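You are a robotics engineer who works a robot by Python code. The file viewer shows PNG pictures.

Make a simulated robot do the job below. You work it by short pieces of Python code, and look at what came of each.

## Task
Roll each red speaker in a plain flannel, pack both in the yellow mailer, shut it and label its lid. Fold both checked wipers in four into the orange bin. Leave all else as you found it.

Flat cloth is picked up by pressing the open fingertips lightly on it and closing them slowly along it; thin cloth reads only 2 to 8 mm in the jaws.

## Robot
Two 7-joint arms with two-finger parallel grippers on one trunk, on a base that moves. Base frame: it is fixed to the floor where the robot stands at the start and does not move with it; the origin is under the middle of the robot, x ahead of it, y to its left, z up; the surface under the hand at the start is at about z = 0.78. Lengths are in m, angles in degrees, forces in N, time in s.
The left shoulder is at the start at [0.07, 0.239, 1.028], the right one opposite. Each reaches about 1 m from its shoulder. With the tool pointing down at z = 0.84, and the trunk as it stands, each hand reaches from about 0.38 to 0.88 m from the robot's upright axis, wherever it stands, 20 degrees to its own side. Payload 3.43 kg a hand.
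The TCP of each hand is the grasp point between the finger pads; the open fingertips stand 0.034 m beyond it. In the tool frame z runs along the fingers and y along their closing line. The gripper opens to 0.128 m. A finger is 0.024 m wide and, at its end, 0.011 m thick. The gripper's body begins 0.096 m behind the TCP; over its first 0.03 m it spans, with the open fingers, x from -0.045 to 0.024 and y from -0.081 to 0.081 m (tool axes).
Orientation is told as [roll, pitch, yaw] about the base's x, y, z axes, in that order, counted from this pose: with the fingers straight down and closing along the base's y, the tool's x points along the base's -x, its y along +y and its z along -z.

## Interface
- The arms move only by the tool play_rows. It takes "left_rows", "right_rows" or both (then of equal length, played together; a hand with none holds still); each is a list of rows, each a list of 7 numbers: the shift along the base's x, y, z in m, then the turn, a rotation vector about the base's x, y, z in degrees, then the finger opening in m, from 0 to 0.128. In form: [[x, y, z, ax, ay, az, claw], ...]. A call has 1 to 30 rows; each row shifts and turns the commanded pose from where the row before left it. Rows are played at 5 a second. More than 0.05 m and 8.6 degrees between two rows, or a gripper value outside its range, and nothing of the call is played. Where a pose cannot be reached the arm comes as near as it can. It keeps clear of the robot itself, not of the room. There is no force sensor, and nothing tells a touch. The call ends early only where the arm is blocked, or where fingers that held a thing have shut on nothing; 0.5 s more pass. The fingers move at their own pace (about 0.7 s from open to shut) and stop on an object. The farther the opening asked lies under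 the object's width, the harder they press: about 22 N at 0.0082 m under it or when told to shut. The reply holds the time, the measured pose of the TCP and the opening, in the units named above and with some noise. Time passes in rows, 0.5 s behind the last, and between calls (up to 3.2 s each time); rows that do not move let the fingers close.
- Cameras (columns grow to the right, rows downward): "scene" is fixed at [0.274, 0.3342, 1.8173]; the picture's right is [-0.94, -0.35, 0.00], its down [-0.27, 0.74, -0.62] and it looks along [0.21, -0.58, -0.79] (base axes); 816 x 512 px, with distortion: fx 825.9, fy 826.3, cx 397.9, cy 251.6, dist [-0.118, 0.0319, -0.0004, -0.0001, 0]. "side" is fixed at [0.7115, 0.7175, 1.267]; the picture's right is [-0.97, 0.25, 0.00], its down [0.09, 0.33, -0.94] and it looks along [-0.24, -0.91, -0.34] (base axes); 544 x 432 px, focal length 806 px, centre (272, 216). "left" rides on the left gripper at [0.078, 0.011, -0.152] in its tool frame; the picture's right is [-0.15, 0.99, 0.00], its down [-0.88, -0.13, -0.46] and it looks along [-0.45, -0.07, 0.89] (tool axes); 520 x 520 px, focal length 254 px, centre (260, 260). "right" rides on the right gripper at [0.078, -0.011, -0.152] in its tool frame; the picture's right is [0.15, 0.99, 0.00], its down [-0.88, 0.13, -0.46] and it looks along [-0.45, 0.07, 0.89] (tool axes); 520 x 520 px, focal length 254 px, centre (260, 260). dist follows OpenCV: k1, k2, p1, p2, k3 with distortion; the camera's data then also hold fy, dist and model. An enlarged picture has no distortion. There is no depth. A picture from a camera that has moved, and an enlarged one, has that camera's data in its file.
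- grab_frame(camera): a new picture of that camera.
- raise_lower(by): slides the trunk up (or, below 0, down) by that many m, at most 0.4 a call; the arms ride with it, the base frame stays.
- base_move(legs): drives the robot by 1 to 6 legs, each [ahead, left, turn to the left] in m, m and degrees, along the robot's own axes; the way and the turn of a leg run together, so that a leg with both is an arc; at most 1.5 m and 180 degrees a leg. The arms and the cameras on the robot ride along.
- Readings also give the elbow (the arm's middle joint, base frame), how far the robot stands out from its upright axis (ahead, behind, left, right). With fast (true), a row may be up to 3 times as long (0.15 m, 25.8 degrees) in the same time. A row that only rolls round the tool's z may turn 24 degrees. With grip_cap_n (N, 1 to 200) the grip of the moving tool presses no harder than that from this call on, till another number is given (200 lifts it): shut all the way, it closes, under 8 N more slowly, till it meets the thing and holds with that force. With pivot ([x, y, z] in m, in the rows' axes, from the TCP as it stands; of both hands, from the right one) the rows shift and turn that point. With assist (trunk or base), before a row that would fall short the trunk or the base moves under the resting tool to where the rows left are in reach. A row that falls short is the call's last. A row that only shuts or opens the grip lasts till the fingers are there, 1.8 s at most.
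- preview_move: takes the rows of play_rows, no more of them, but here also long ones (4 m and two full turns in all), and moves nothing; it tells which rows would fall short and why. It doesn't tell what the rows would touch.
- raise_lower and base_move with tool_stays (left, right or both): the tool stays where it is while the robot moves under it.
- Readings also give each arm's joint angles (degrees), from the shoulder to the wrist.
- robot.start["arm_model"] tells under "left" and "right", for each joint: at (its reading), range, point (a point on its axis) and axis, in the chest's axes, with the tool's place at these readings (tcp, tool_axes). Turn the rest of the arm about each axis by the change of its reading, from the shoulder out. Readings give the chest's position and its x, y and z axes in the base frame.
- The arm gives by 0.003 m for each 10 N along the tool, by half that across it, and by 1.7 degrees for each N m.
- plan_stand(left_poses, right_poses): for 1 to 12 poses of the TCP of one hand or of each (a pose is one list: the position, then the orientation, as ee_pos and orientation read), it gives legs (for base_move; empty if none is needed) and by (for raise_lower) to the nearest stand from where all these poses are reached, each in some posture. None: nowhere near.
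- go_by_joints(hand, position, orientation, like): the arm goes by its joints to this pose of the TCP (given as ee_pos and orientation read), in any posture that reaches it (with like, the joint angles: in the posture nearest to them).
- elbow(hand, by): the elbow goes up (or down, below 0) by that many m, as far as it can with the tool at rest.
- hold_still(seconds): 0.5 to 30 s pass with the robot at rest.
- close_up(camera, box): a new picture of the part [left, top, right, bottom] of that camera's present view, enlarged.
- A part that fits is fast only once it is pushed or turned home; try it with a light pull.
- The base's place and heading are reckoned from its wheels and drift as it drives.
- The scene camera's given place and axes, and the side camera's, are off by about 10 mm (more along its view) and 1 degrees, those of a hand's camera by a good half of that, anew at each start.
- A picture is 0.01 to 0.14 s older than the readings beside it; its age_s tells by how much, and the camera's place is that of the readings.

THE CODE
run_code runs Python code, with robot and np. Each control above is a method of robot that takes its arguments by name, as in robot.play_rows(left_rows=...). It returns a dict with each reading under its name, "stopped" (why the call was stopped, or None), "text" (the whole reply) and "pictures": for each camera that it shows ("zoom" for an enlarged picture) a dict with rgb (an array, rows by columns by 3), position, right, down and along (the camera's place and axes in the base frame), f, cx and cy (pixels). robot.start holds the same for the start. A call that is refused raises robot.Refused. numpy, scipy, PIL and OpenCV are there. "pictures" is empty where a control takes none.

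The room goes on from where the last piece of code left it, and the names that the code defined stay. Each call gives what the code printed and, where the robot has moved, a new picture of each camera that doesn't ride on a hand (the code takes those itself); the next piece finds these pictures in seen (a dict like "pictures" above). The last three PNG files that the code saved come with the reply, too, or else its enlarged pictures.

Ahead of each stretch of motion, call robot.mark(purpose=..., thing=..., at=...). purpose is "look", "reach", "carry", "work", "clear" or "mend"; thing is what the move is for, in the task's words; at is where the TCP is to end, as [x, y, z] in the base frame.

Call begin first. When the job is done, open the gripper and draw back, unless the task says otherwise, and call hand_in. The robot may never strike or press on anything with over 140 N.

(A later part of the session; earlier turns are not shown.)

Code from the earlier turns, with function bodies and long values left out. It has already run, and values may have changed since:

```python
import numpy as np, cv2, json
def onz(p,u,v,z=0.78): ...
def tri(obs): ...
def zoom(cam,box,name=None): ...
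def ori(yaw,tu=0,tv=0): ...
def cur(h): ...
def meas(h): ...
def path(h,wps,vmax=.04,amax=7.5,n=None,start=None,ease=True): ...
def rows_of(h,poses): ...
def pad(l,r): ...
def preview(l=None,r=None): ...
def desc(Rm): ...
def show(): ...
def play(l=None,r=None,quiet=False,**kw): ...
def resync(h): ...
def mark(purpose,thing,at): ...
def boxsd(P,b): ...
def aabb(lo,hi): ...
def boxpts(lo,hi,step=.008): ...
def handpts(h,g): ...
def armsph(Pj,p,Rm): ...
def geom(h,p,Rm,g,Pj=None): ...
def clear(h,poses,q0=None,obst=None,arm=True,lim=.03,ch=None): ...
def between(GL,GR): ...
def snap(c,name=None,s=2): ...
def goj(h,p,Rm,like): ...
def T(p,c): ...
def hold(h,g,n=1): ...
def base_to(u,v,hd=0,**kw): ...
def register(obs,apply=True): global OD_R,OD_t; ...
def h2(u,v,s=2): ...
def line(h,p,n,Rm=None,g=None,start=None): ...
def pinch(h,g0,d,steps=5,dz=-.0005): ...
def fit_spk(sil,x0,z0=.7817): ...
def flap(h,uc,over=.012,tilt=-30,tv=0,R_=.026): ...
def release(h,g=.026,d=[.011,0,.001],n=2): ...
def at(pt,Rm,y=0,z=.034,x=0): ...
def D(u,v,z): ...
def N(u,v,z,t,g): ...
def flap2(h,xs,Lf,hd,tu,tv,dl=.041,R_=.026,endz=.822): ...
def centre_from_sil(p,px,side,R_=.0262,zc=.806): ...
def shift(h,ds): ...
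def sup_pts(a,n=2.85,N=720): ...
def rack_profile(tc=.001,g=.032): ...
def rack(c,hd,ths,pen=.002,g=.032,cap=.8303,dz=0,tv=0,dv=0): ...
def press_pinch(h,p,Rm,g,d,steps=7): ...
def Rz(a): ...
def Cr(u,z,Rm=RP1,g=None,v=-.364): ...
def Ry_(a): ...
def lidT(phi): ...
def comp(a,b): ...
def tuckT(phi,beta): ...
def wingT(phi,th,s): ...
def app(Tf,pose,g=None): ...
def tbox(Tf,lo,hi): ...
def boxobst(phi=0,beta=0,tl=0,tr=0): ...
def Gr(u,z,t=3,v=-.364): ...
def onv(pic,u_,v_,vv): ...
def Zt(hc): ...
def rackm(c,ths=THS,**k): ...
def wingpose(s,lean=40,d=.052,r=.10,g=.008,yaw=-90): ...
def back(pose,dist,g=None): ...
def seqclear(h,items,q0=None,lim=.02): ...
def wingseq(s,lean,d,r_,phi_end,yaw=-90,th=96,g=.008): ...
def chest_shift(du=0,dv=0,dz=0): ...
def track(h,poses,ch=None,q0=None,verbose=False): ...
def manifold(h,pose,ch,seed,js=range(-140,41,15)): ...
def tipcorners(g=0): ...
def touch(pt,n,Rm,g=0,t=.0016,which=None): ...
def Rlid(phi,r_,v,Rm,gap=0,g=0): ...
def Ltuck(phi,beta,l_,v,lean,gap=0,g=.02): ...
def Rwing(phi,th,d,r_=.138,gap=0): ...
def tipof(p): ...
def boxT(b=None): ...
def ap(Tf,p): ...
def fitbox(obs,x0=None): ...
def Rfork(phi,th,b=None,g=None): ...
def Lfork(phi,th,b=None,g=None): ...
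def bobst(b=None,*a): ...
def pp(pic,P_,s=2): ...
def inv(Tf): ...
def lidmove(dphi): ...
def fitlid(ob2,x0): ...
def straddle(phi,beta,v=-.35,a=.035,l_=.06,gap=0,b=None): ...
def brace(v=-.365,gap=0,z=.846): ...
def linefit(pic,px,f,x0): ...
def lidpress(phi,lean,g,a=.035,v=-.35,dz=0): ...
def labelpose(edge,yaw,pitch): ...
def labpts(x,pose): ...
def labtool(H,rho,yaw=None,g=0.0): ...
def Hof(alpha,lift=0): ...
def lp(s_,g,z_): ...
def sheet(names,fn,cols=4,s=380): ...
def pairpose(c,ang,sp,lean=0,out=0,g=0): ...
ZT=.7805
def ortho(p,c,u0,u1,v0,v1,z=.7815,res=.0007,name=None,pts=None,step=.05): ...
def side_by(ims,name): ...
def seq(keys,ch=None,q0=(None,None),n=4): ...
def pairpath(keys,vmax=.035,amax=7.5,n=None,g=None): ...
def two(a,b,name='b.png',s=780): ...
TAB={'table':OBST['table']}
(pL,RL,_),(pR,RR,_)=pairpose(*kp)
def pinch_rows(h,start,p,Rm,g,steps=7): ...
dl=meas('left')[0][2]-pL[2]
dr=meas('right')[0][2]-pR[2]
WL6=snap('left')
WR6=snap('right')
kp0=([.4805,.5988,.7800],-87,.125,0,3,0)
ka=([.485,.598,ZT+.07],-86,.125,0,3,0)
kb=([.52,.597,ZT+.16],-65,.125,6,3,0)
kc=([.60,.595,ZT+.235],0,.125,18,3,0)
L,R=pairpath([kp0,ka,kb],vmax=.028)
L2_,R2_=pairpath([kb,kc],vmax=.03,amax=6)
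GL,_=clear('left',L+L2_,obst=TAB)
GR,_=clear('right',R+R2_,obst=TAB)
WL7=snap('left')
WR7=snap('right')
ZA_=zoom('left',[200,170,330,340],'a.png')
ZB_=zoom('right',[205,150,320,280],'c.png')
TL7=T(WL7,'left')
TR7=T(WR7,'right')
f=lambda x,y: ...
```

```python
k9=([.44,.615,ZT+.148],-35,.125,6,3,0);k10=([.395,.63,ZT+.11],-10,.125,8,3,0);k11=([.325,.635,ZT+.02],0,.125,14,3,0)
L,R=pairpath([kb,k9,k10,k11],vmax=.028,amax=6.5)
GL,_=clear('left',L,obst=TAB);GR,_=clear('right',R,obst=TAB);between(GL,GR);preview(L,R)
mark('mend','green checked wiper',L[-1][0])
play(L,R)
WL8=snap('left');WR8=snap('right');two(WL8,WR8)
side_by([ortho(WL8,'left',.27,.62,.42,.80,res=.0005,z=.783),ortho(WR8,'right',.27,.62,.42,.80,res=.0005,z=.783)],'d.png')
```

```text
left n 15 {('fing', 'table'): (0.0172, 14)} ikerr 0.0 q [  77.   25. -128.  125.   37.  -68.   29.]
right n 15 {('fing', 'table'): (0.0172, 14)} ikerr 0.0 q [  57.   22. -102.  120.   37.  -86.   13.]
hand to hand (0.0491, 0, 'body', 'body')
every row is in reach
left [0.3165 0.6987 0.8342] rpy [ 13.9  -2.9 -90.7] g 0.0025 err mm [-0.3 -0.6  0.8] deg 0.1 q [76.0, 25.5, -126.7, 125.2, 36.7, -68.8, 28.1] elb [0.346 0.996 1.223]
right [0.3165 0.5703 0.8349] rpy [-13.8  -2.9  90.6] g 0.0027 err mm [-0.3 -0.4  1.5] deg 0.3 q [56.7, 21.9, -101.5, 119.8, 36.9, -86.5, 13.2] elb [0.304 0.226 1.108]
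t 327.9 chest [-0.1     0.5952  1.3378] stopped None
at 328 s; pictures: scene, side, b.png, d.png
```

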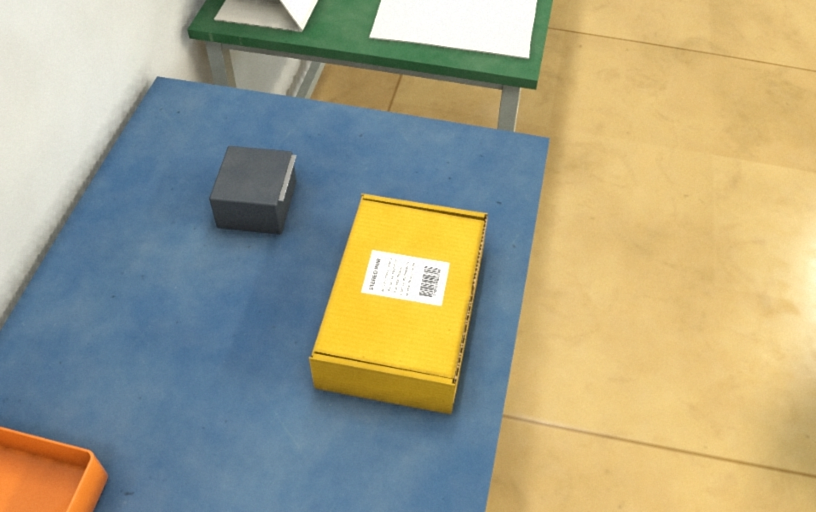

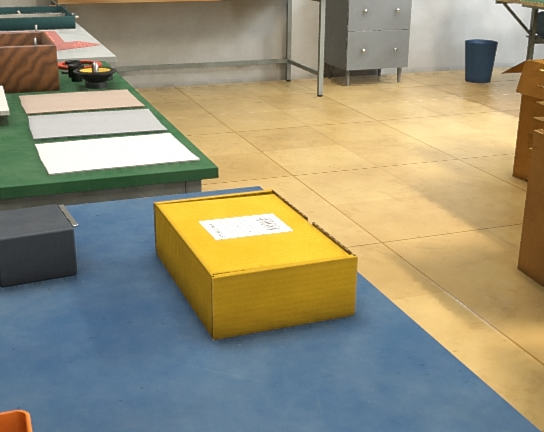

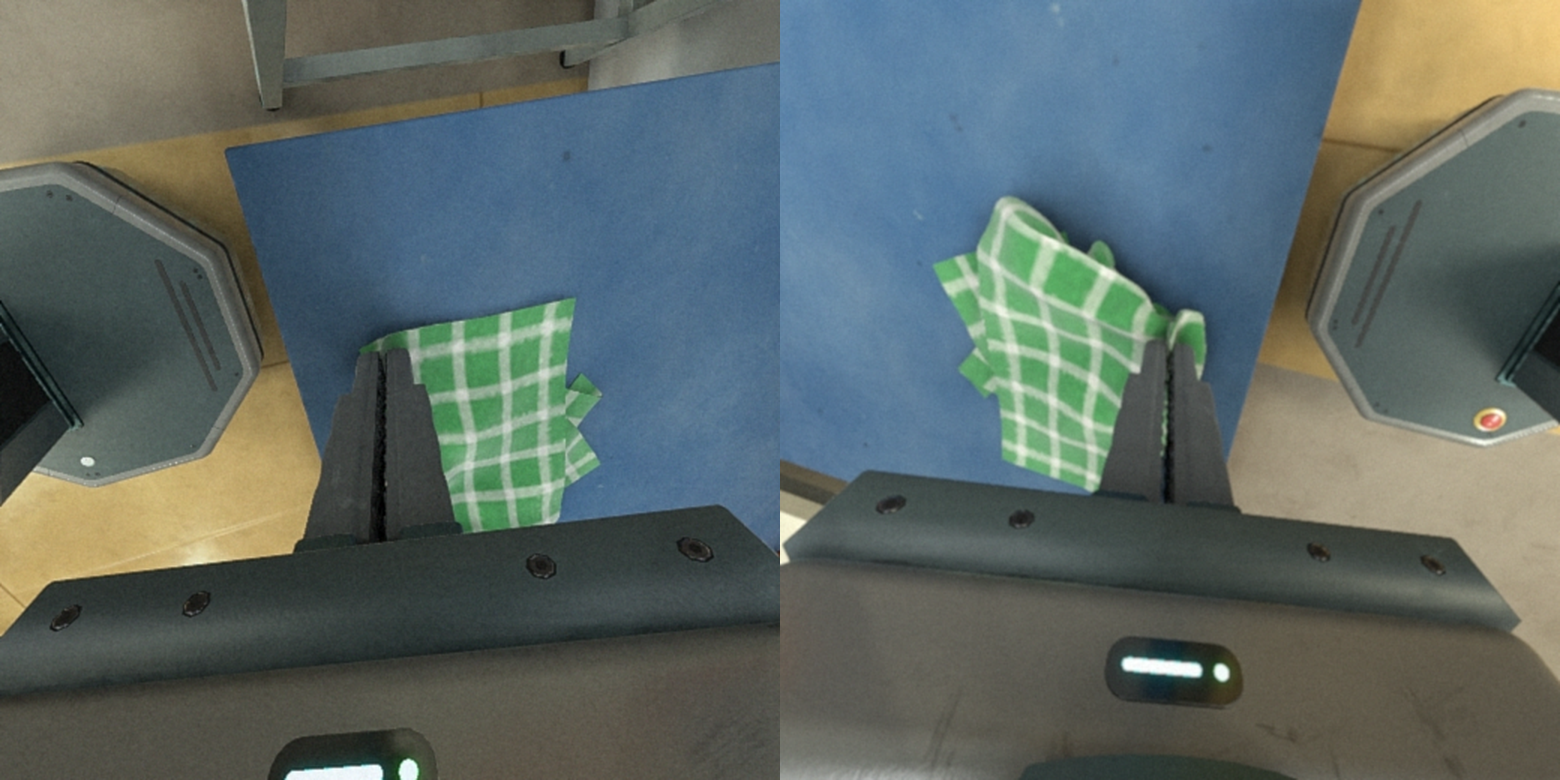

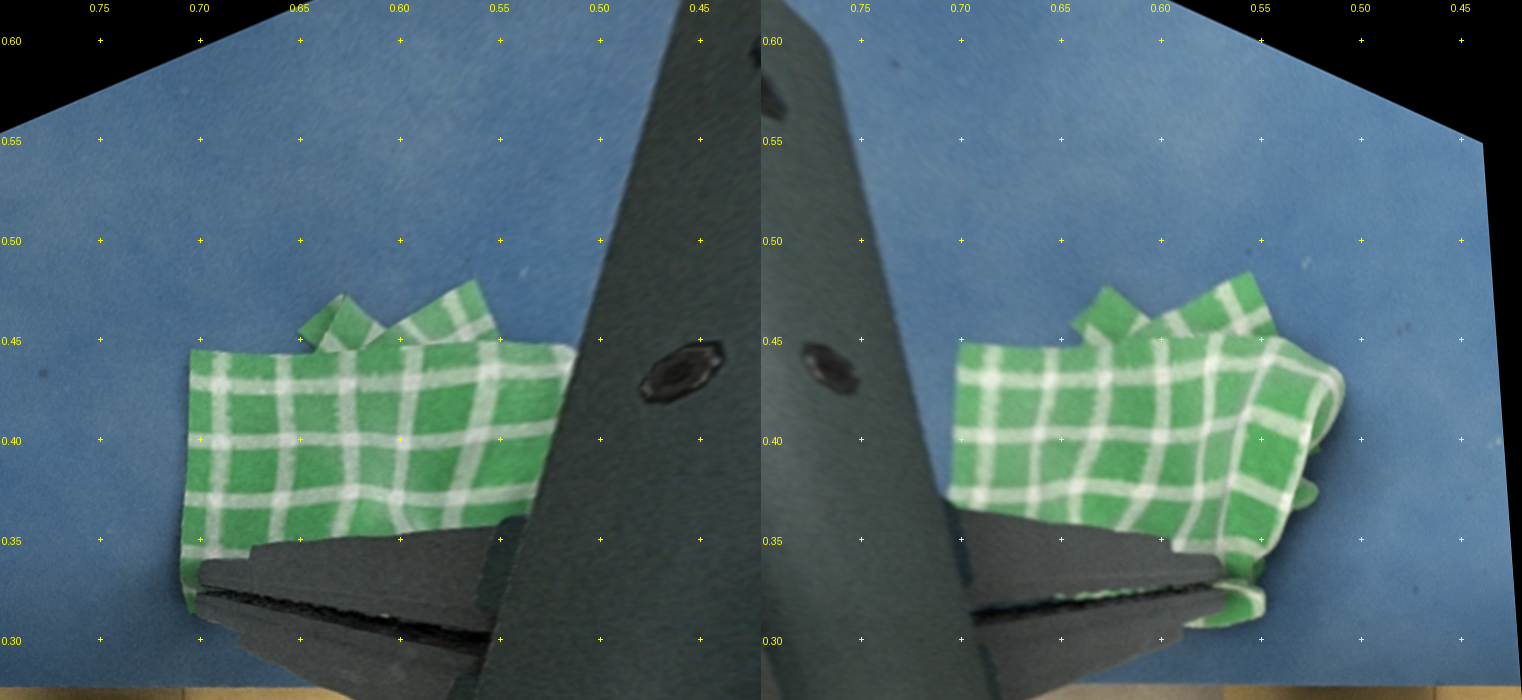

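```python
ZA_=zoom('left',[335,225,435,335],'a.png');ZB_=zoom('right',[85,120,235,290],'c.png')
side_by([ortho(ZA_,'left',.40,.52,.50,.70,res=.00028,z=.783,step=.02),ortho(ZB_,'right',.40,.52,.50,.70,res=.00028,z=.783,step=.02)],'d.png')
```

```text
at 328 s; pictures: a.png, c.png, d.png
```

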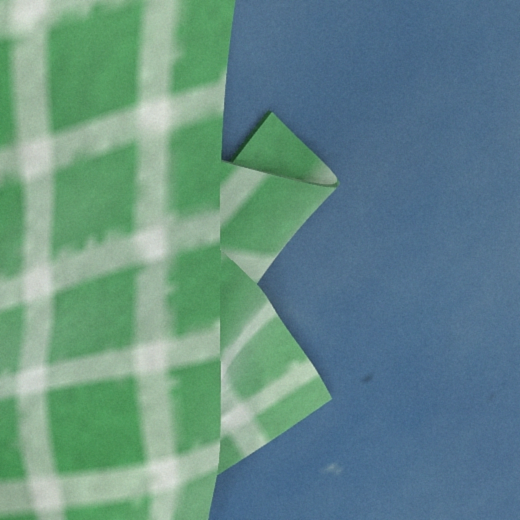

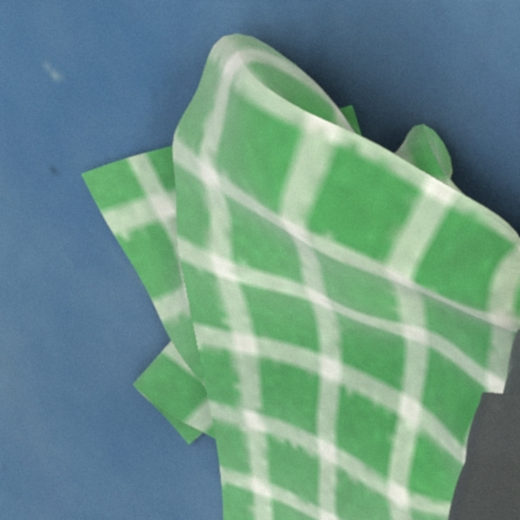

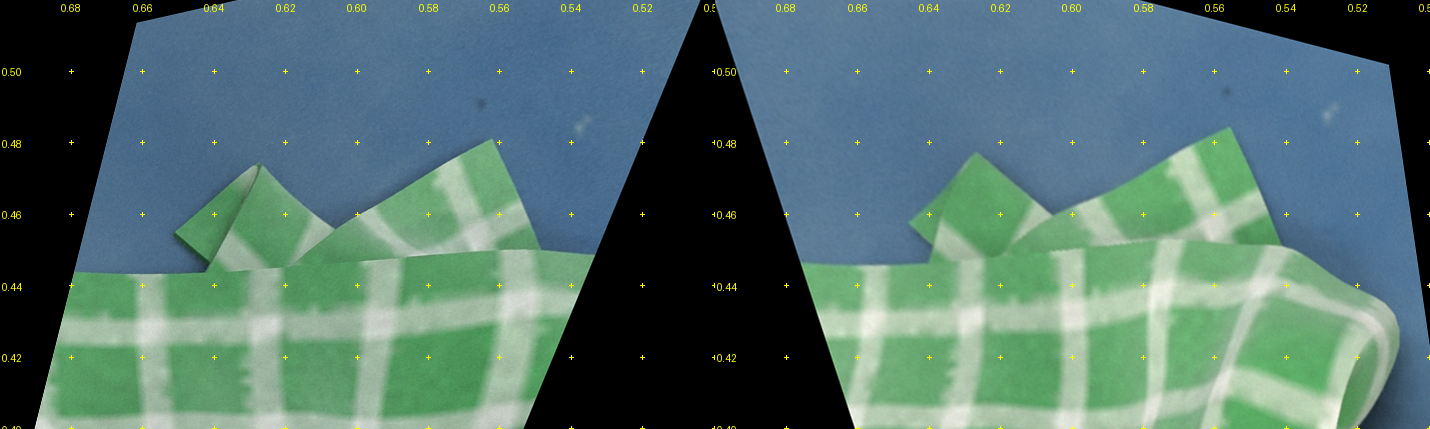

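```python
el=np.array([-.916,-.40,0]);es=np.array([-.44,.90,0])
cR=np.array([.485,.558,0])+.025*el+.017*es
RR=ori(114)
p0,R0_,_=cur('right')
up=(p0-R0_[:,2]*.04,R0_,.022)
w2=(cR-.02*el+[-.03,0,.885],ori(108),.036)
w3=(cR-.024*el+[0,0,.83],RR,.036)
w4=(cR-.018*el+[0,0,.822],RR,.036)
w5=(cR+[0,0,.821],RR,.036)
R=hold('right',.02)+path('right',[up,w2,w3],start=(p0,R0_,.02),vmax=.03)
GR,_=clear('right',R,obst=TAB);GL,_=clear('left',[cur('left')],obst=TAB);between(GL,GR)
mark('mend','green checked wiper',R[-1][0])
play(None,R)
WL9=snap('left');WR9=snap('right');two(WL9,WR9)
side_by([ortho(WL9,'left',.36,.54,.48,.72,res=.00035,z=.7815,step=.02,pts=[cR]),ortho(WR9,'right',.36,.54,.48,.72,res=.00035,z=.7815,step=.02,pts=[cR])],'d.png')
```

```text
right n 11 {('fing', 'table'): (0.0148, 0)} ikerr 0.0 q [ 66.  15. -96.  84.  68. -75. -42.]
left n 1 {('fing', 'table'): (0.0172, 0)} ikerr 0.0 q [  76.   25. -127.  125.   37.  -68.   28.]
hand to hand (0.0491, 0, 'body', 'body')
left [0.3164 0.6989 0.8342] rpy [ 13.9  -2.9 -90.7] g 0.0025 err mm [-0.4 -0.4  0.8] deg 0.1 q [76.0, 25.5, -126.7, 125.3, 36.7, -68.9, 28.1] elb [0.346 0.996 1.223]
right [0.4763 0.573  0.8305] rpy [  0.   0. 114.] g 0.0356 err mm [-0.3  0.1  0.5] deg 0.0 q [67.1, 15.4, -98.0, 84.5, 68.5, -74.5, -40.4] elb [0.352 0.272 1.17 ]
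t 330.9 chest [-0.0993  0.5953  1.3376] stopped None
at 331 s; pictures: scene, side, b.png, d.png
```

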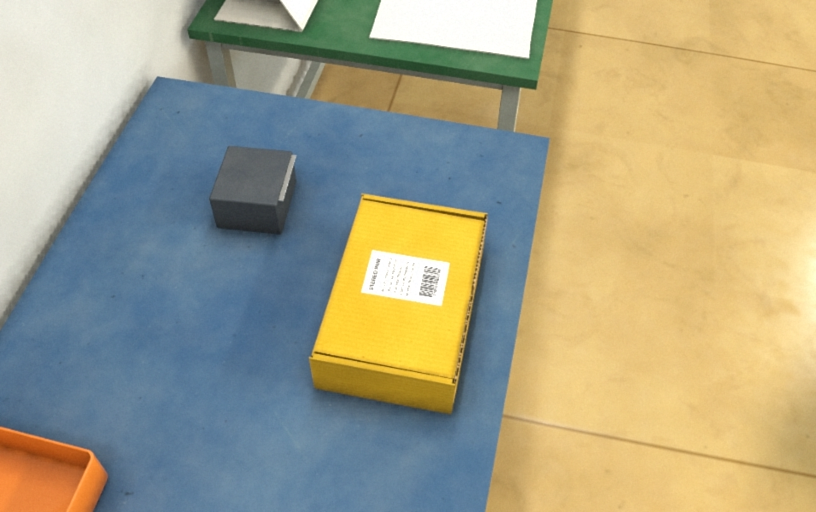

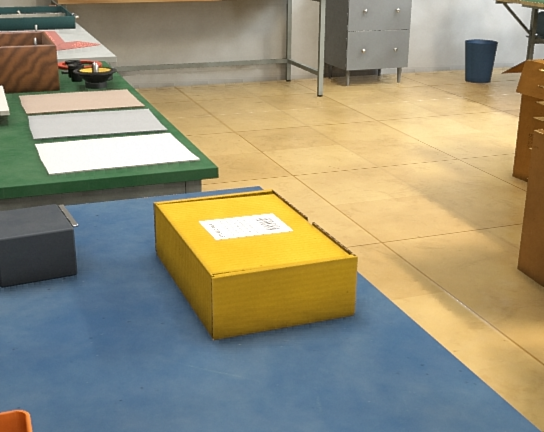

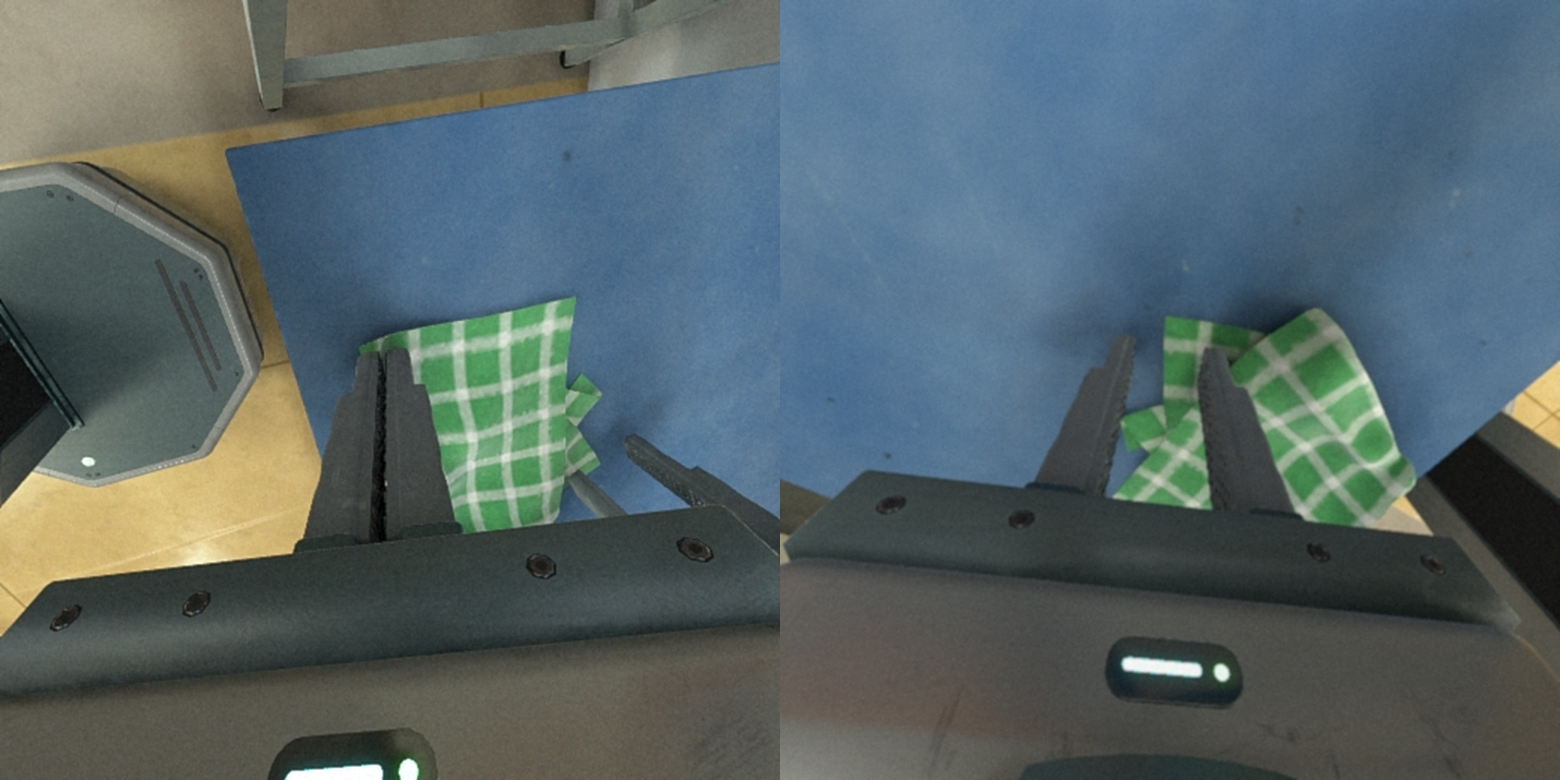

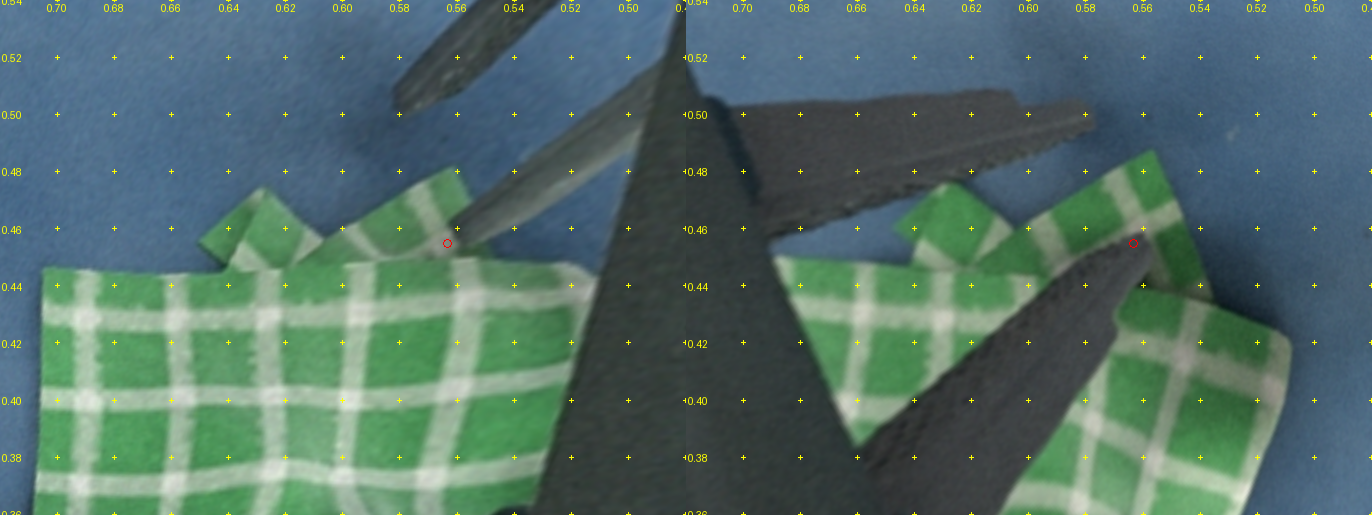

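```python
cR=np.array([.4865,.557,0])+.021*el+.016*es
R=path('right',[(cR-.016*el+[0,0,.8195],RR,.032),(cR+[0,0,.8185],RR,.032)],n=4)
pz=cR+[0,0,.8128]
R+=[(pz,RR,.032)]*3+[(pz,RR,g) for g in(.026,.02,.014,.007,0)]+[(cR+[0,0,.8158],RR,0)]*2
mark('mend','green checked wiper',pz)
play(None,R)
WL10=snap('left');WR10=snap('right');two(WL10,WR10)
zoom('right',[200,170,330,300],'c.png');
```

```text
left [0.3163 0.6988 0.8344] rpy [ 13.9  -2.9 -90.7] g 0.0025 err mm [-0.4 -0.5  1. ] deg 0.1 q [76.1, 25.5, -126.7, 125.3, 36.8, -68.9, 28.1] elb [0.346 0.996 1.223]
right [0.4603 0.563  0.8171] rpy [  0.2   0.1 114. ] g 0.0021 err mm [0.1 0.  1.3] deg 0.2 q [65.7, 17.0, -98.6, 86.9, 66.6, -74.1, -38.8] elb [0.345 0.261 1.161]
t 339.1 chest [-0.0994  0.5953  1.3376] stopped None
at 339 s; pictures: scene, side, b.png, c.png
```

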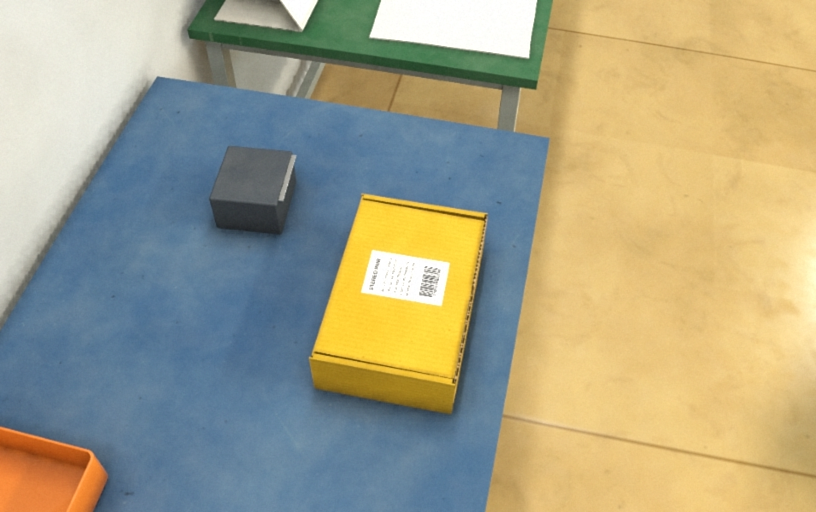

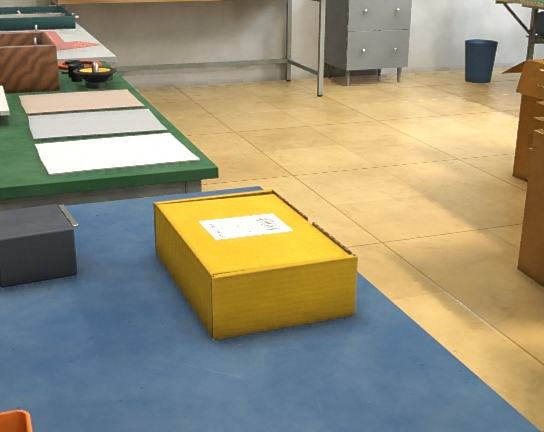

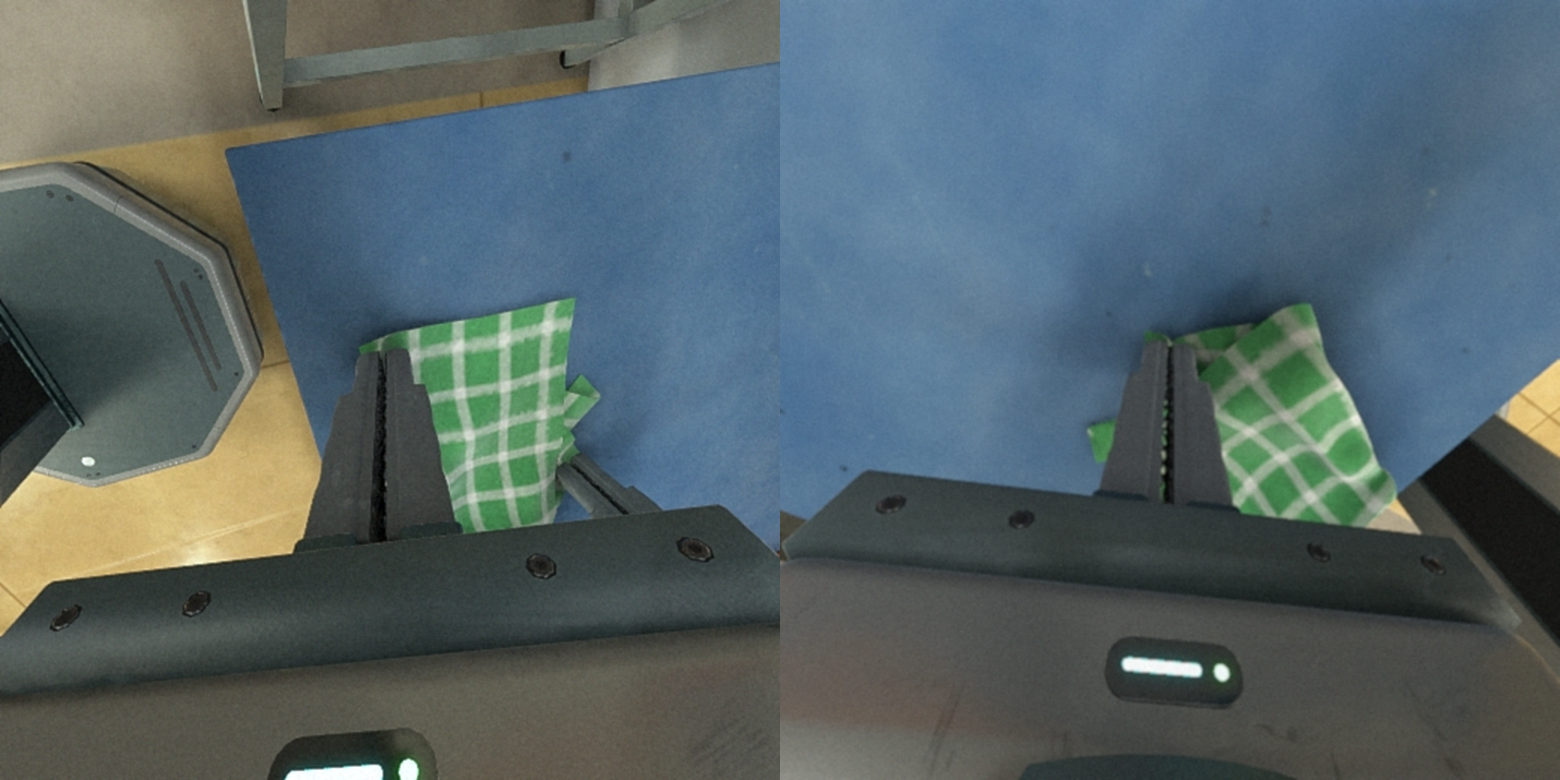

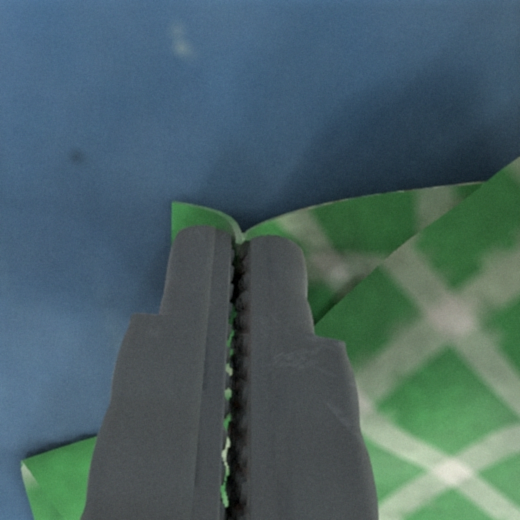

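```python
def tp(pt,Rm,g=0): return (at(pt,Rm),Rm,g)
def both(wl,wr,**k):
    n=max(len(path('left',wl,**k)),len(path('right',wr,**k)));k.pop('n',None)
    return path('left',wl,n=n,**k),path('right',wr,n=n,**k)
def spac(L,R): return np.array([np.linalg.norm(a[0]+a[1][:,2]*.034-b[0]-b[1][:,2]*.034) for a,b in zip(*pad(L,R))]).round(3)
L,R=both([tp([.36,.70,ZT+.11],ori(-85,10,-2)),tp([.526,.698,ZT+.30],ori(-70,8,0))],
         [tp([.50,.51,ZT+.09],ori(110,3,0)),tp([.675,.485,ZT+.30],ori(95,12,0))],vmax=.035)
print(spac(L,R))
GL,_=clear('left',L,obst=TAB);GR,_=clear('right',R,obst=TAB);between(GL,GR);preview(L,R)
mark('mend','green checked wiper',L[-1][0])
play(L,R)
WL11=snap('left');WR11=snap('right');two(WL11,WR11)
```

```text
[0.2   0.216 0.229 0.237 0.242 0.246 0.25  0.253 0.256 0.258 0.259 0.26  0.26 ]
left n 13 {} ikerr 0.0 q [ 104.   26. -108.  101.   92.  -74.    4.]
right n 13 {('fing', 'table'): (0.0162, 0)} ikerr 0.0 q [ 89.  20. -86.  71.  78. -85. -44.]
hand to hand (0.113, 0, 'body', 'body')
every row is in reach
left [0.5214 0.6978 1.1146] rpy [  7.6  -2.8 -70.1] g 0.0025 err mm [ 0.1 -0.2  0.4] deg 0.1 q [104.3, 26.7, -108.9, 102.5, 91.8, -73.1, 4.7] elb [0.351 1.    1.431]
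right [0.6682 0.4844 1.1148] rpy [-11.9   1.1  95. ] g 0.002 err mm [ 0.3 -0.6  1. ] deg 0.1 q [88.5, 19.9, -86.0, 71.8, 77.9, -85.4, -43.1] elb [0.38  0.241 1.334]
t 342.3 chest [-0.0981  0.5949  1.3423] stopped None
at 342 s; pictures: scene, side, b.png
```

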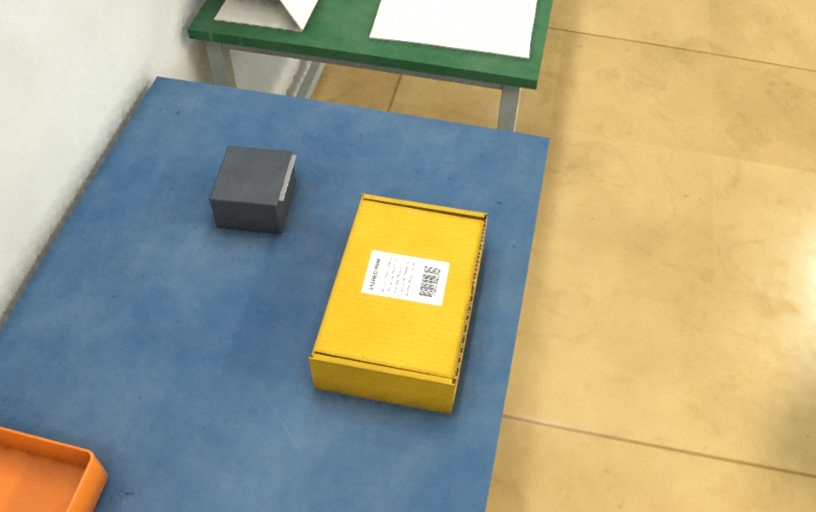

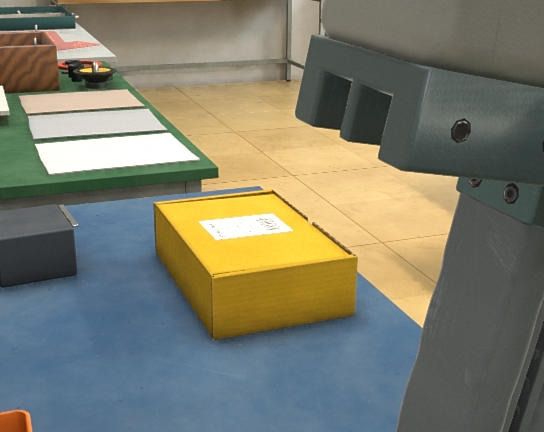

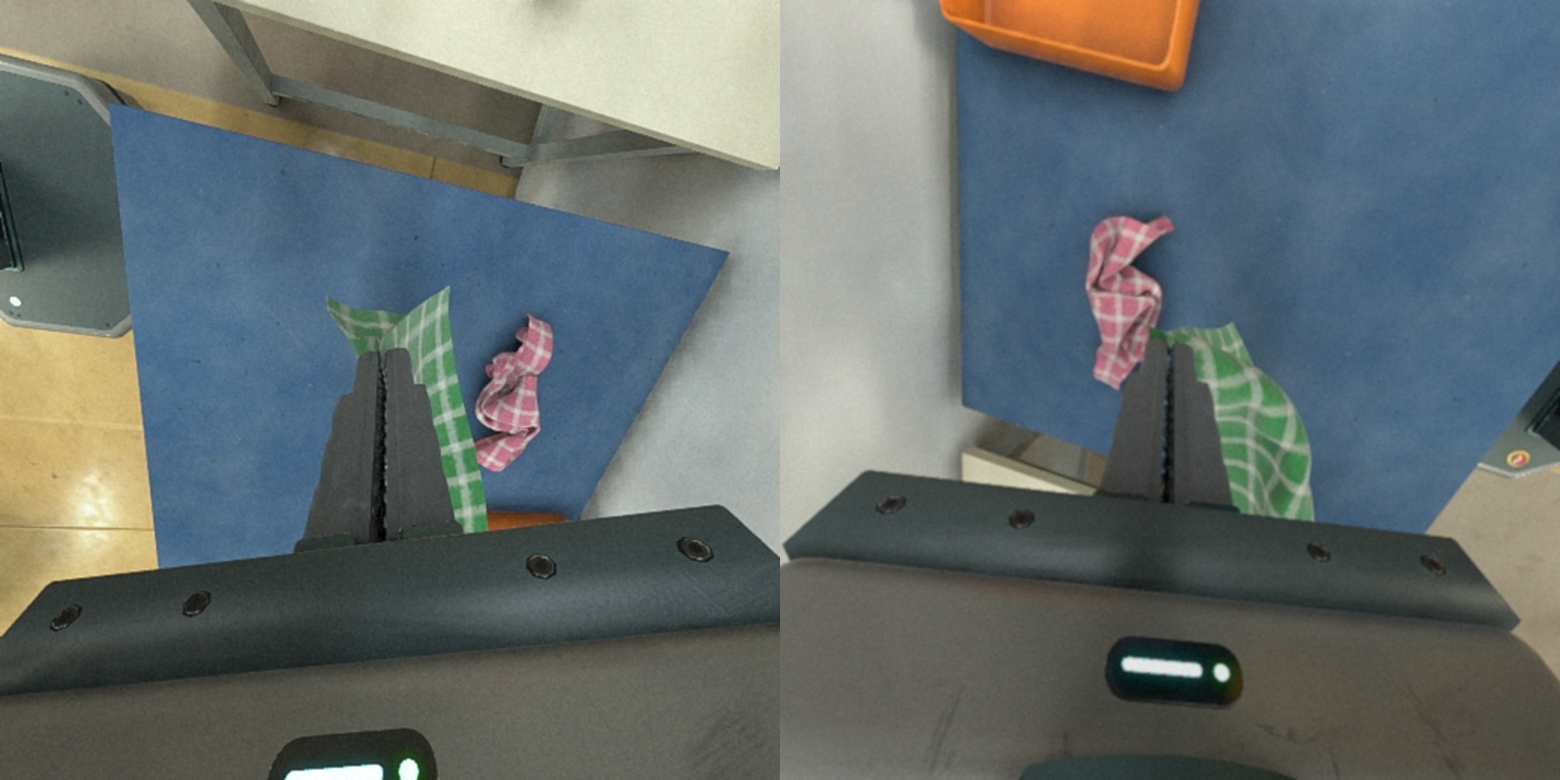

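```python
d_=np.array([.82,.574,0])
eR=np.array([.465,.34,ZT+.02]);eL=eR+.26*np.array([-.574,.82,0])
L,R=both([tp(eL+.225*d_+[0,0,.23],ori(-68,8,2)),tp(eL+.07*d_+[0,0,.055],ori(-62,10,5)),tp(eL,ori(-60,10,5))],
         [tp(eR+.228*d_+[0,0,.23],ori(90,12,0)),tp(eR+.07*d_+[0,0,.055],ori(68,8,6)),tp(eR,ori(60,6,8))],vmax=.03)
print(spac(L,R))
GL,_=clear('left',L,obst=TAB);GR,_=clear('right',R,obst=TAB);between(GL,GR);preview(L,R)
mark('mend','green checked wiper',L[-1][0])
play(L,R)
WL12=snap('left');WR12=snap('right');two(WL12,WR12)
side_by([ortho(WL12,'left',.27,.72,.28,.72,res=.0006,z=.7815),ortho(WR12,'right',.27,.72,.28,.72,res=.0006,z=.7815)],'d.png')
```

```text
[0.26  0.26  0.26  0.26  0.259 0.259 0.26  0.26  0.26  0.26  0.26  0.26  0.26  0.26  0.26 ]
left n 15 {('fing', 'table'): (0.0182, 14)} ikerr 0.0 q [  75.    1. -122.  107.   57.  -75.   58.]
right n 15 {('fing', 'table'): (0.0182, 14)} ikerr 0.0 q [ 59.  48. -89. 100.  64. -62.  -4.]
hand to hand (0.1395, 2, 'arm', 'arm')
every row is in reach
left [0.3093 0.5494 0.8337] rpy [ 11.3  -0.4 -60.6] g 0.0025 err mm [-0.6 -0.8 -0.2] deg 0.3 q [75.6, 0.5, -122.0, 108.0, 57.2, -75.0, 59.0] elb [0.375 0.811 1.219]
right [0.4608 0.3336 0.835 ] rpy [-1.  -9.9 59.6] g 0.002 err mm [-0.7 -1.7  1. ] deg 0.2 q [58.5, 48.4, -88.1, 100.6, 64.1, -63.0, -3.6] elb [0.229 0.057 1.182]
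t 348.5 chest [-0.0997  0.5928  1.3422] stopped None
at 349 s; pictures: scene, side, b.png, d.png
```

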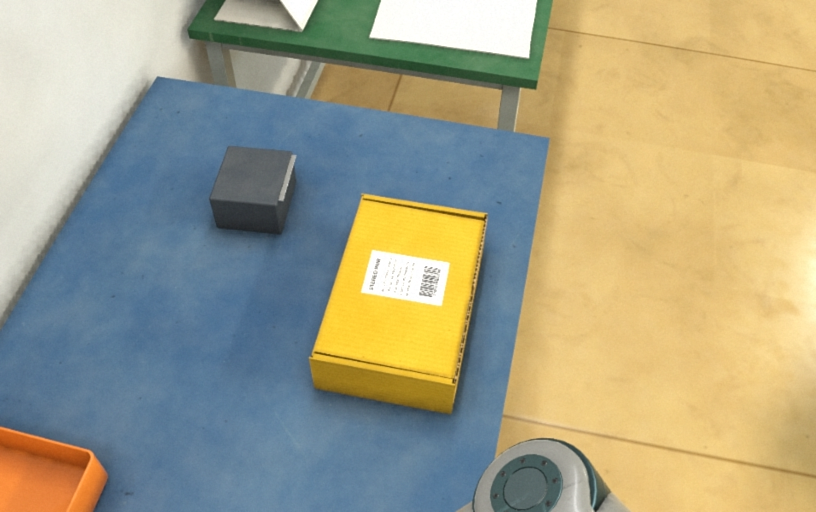

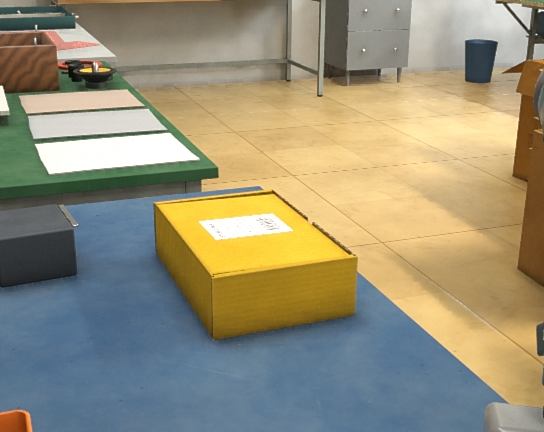

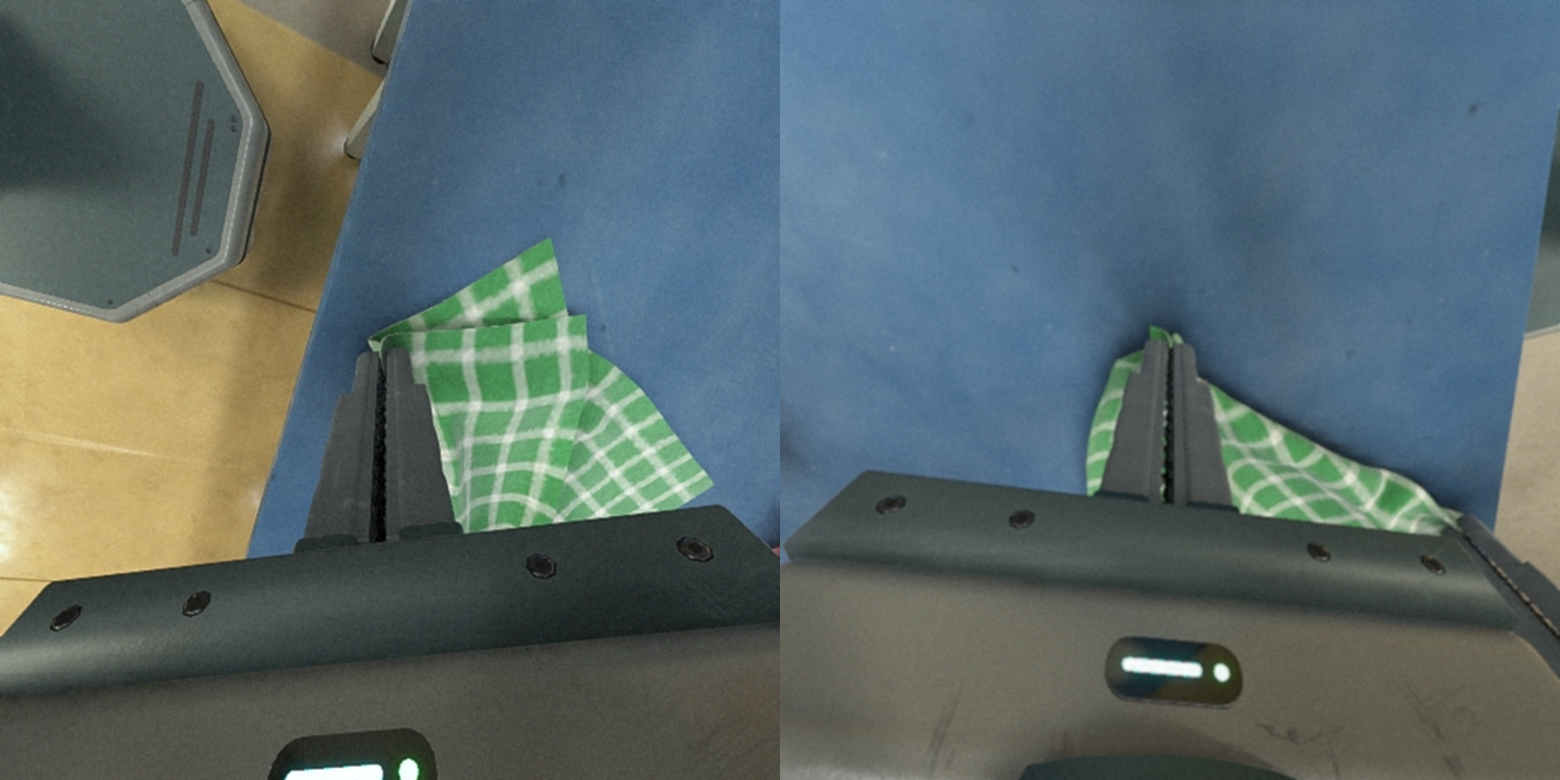

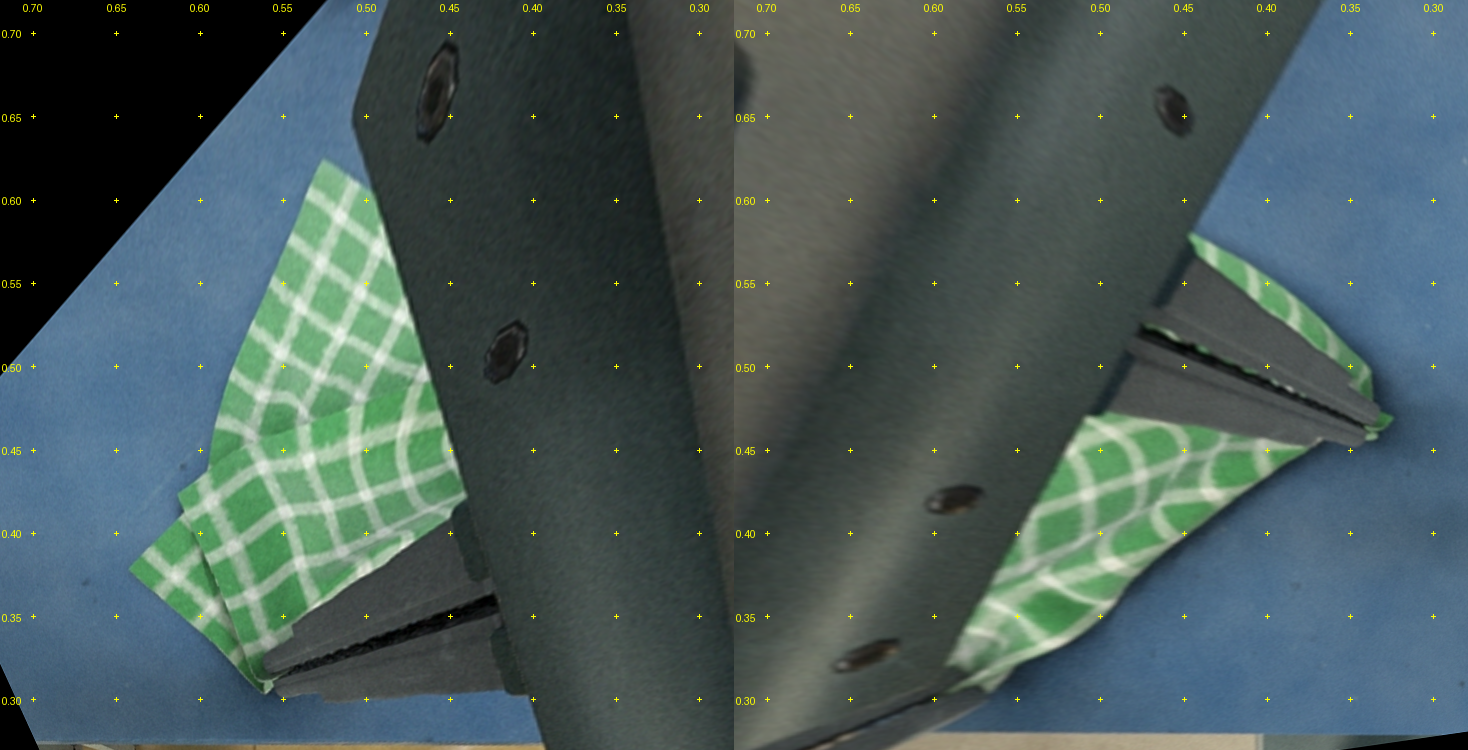

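```python
p0,R0_,_=cur('left')
RL=ori(-119)
L=hold('left',.02)+path('left',[(p0-R0_[:,2]*.045,R0_,.024),([.50,.53,.885],ori(-98,4,0),.032),([.599,.522,.838],RL,.032)],start=(p0,R0_,.02),vmax=.04)
GL,_=clear('left',L,obst=TAB);GR,_=clear('right',[cur('right')],obst=TAB);between(GL,GR)
mark('mend','green checked wiper',L[-1][0])
play(L,None)
WL13=snap('left');WR13=snap('right');two(WL13,WR13)
side_by([ortho(WL13,'left',.50,.68,.42,.62,res=.0003,z=.7815,step=.02,pts=[[.599,.522]]),ortho(WR13,'right',.27,.72,.28,.72,res=.00075,z=.7815)],'d.png')
```

```text
left n 12 {('fing', 'table'): (0.0163, 0)} ikerr 0.0 q [  72.  -11. -109.   31.   93.  -67.  -74.]
right n 1 {('fing', 'table'): (0.0182, 0)} ikerr 0.0 q [ 58.  48. -88. 100.  64. -63.  -4.]
hand to hand (0.1168, 6, 'body', 'body')
left [0.6005 0.5219 0.8376] rpy [   0.1   -0.1 -119. ] g 0.0315 err mm [ 1.5 -0.1 -0.4] deg 0.1 q [72.9, -10.4, -110.0, 34.2, 94.0, -66.3, -72.3] elb [0.359 0.727 1.208]
right [0.4608 0.3341 0.8352] rpy [-1.  -9.9 59.6] g 0.002 err mm [-0.6 -1.2  1.2] deg 0.2 q [58.6, 48.5, -88.1, 100.9, 64.1, -63.2, -3.4] elb [0.229 0.057 1.182]
t 351.8 chest [-0.099   0.5926  1.3411] stopped None
at 352 s; pictures: scene, side, b.png, d.png
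```

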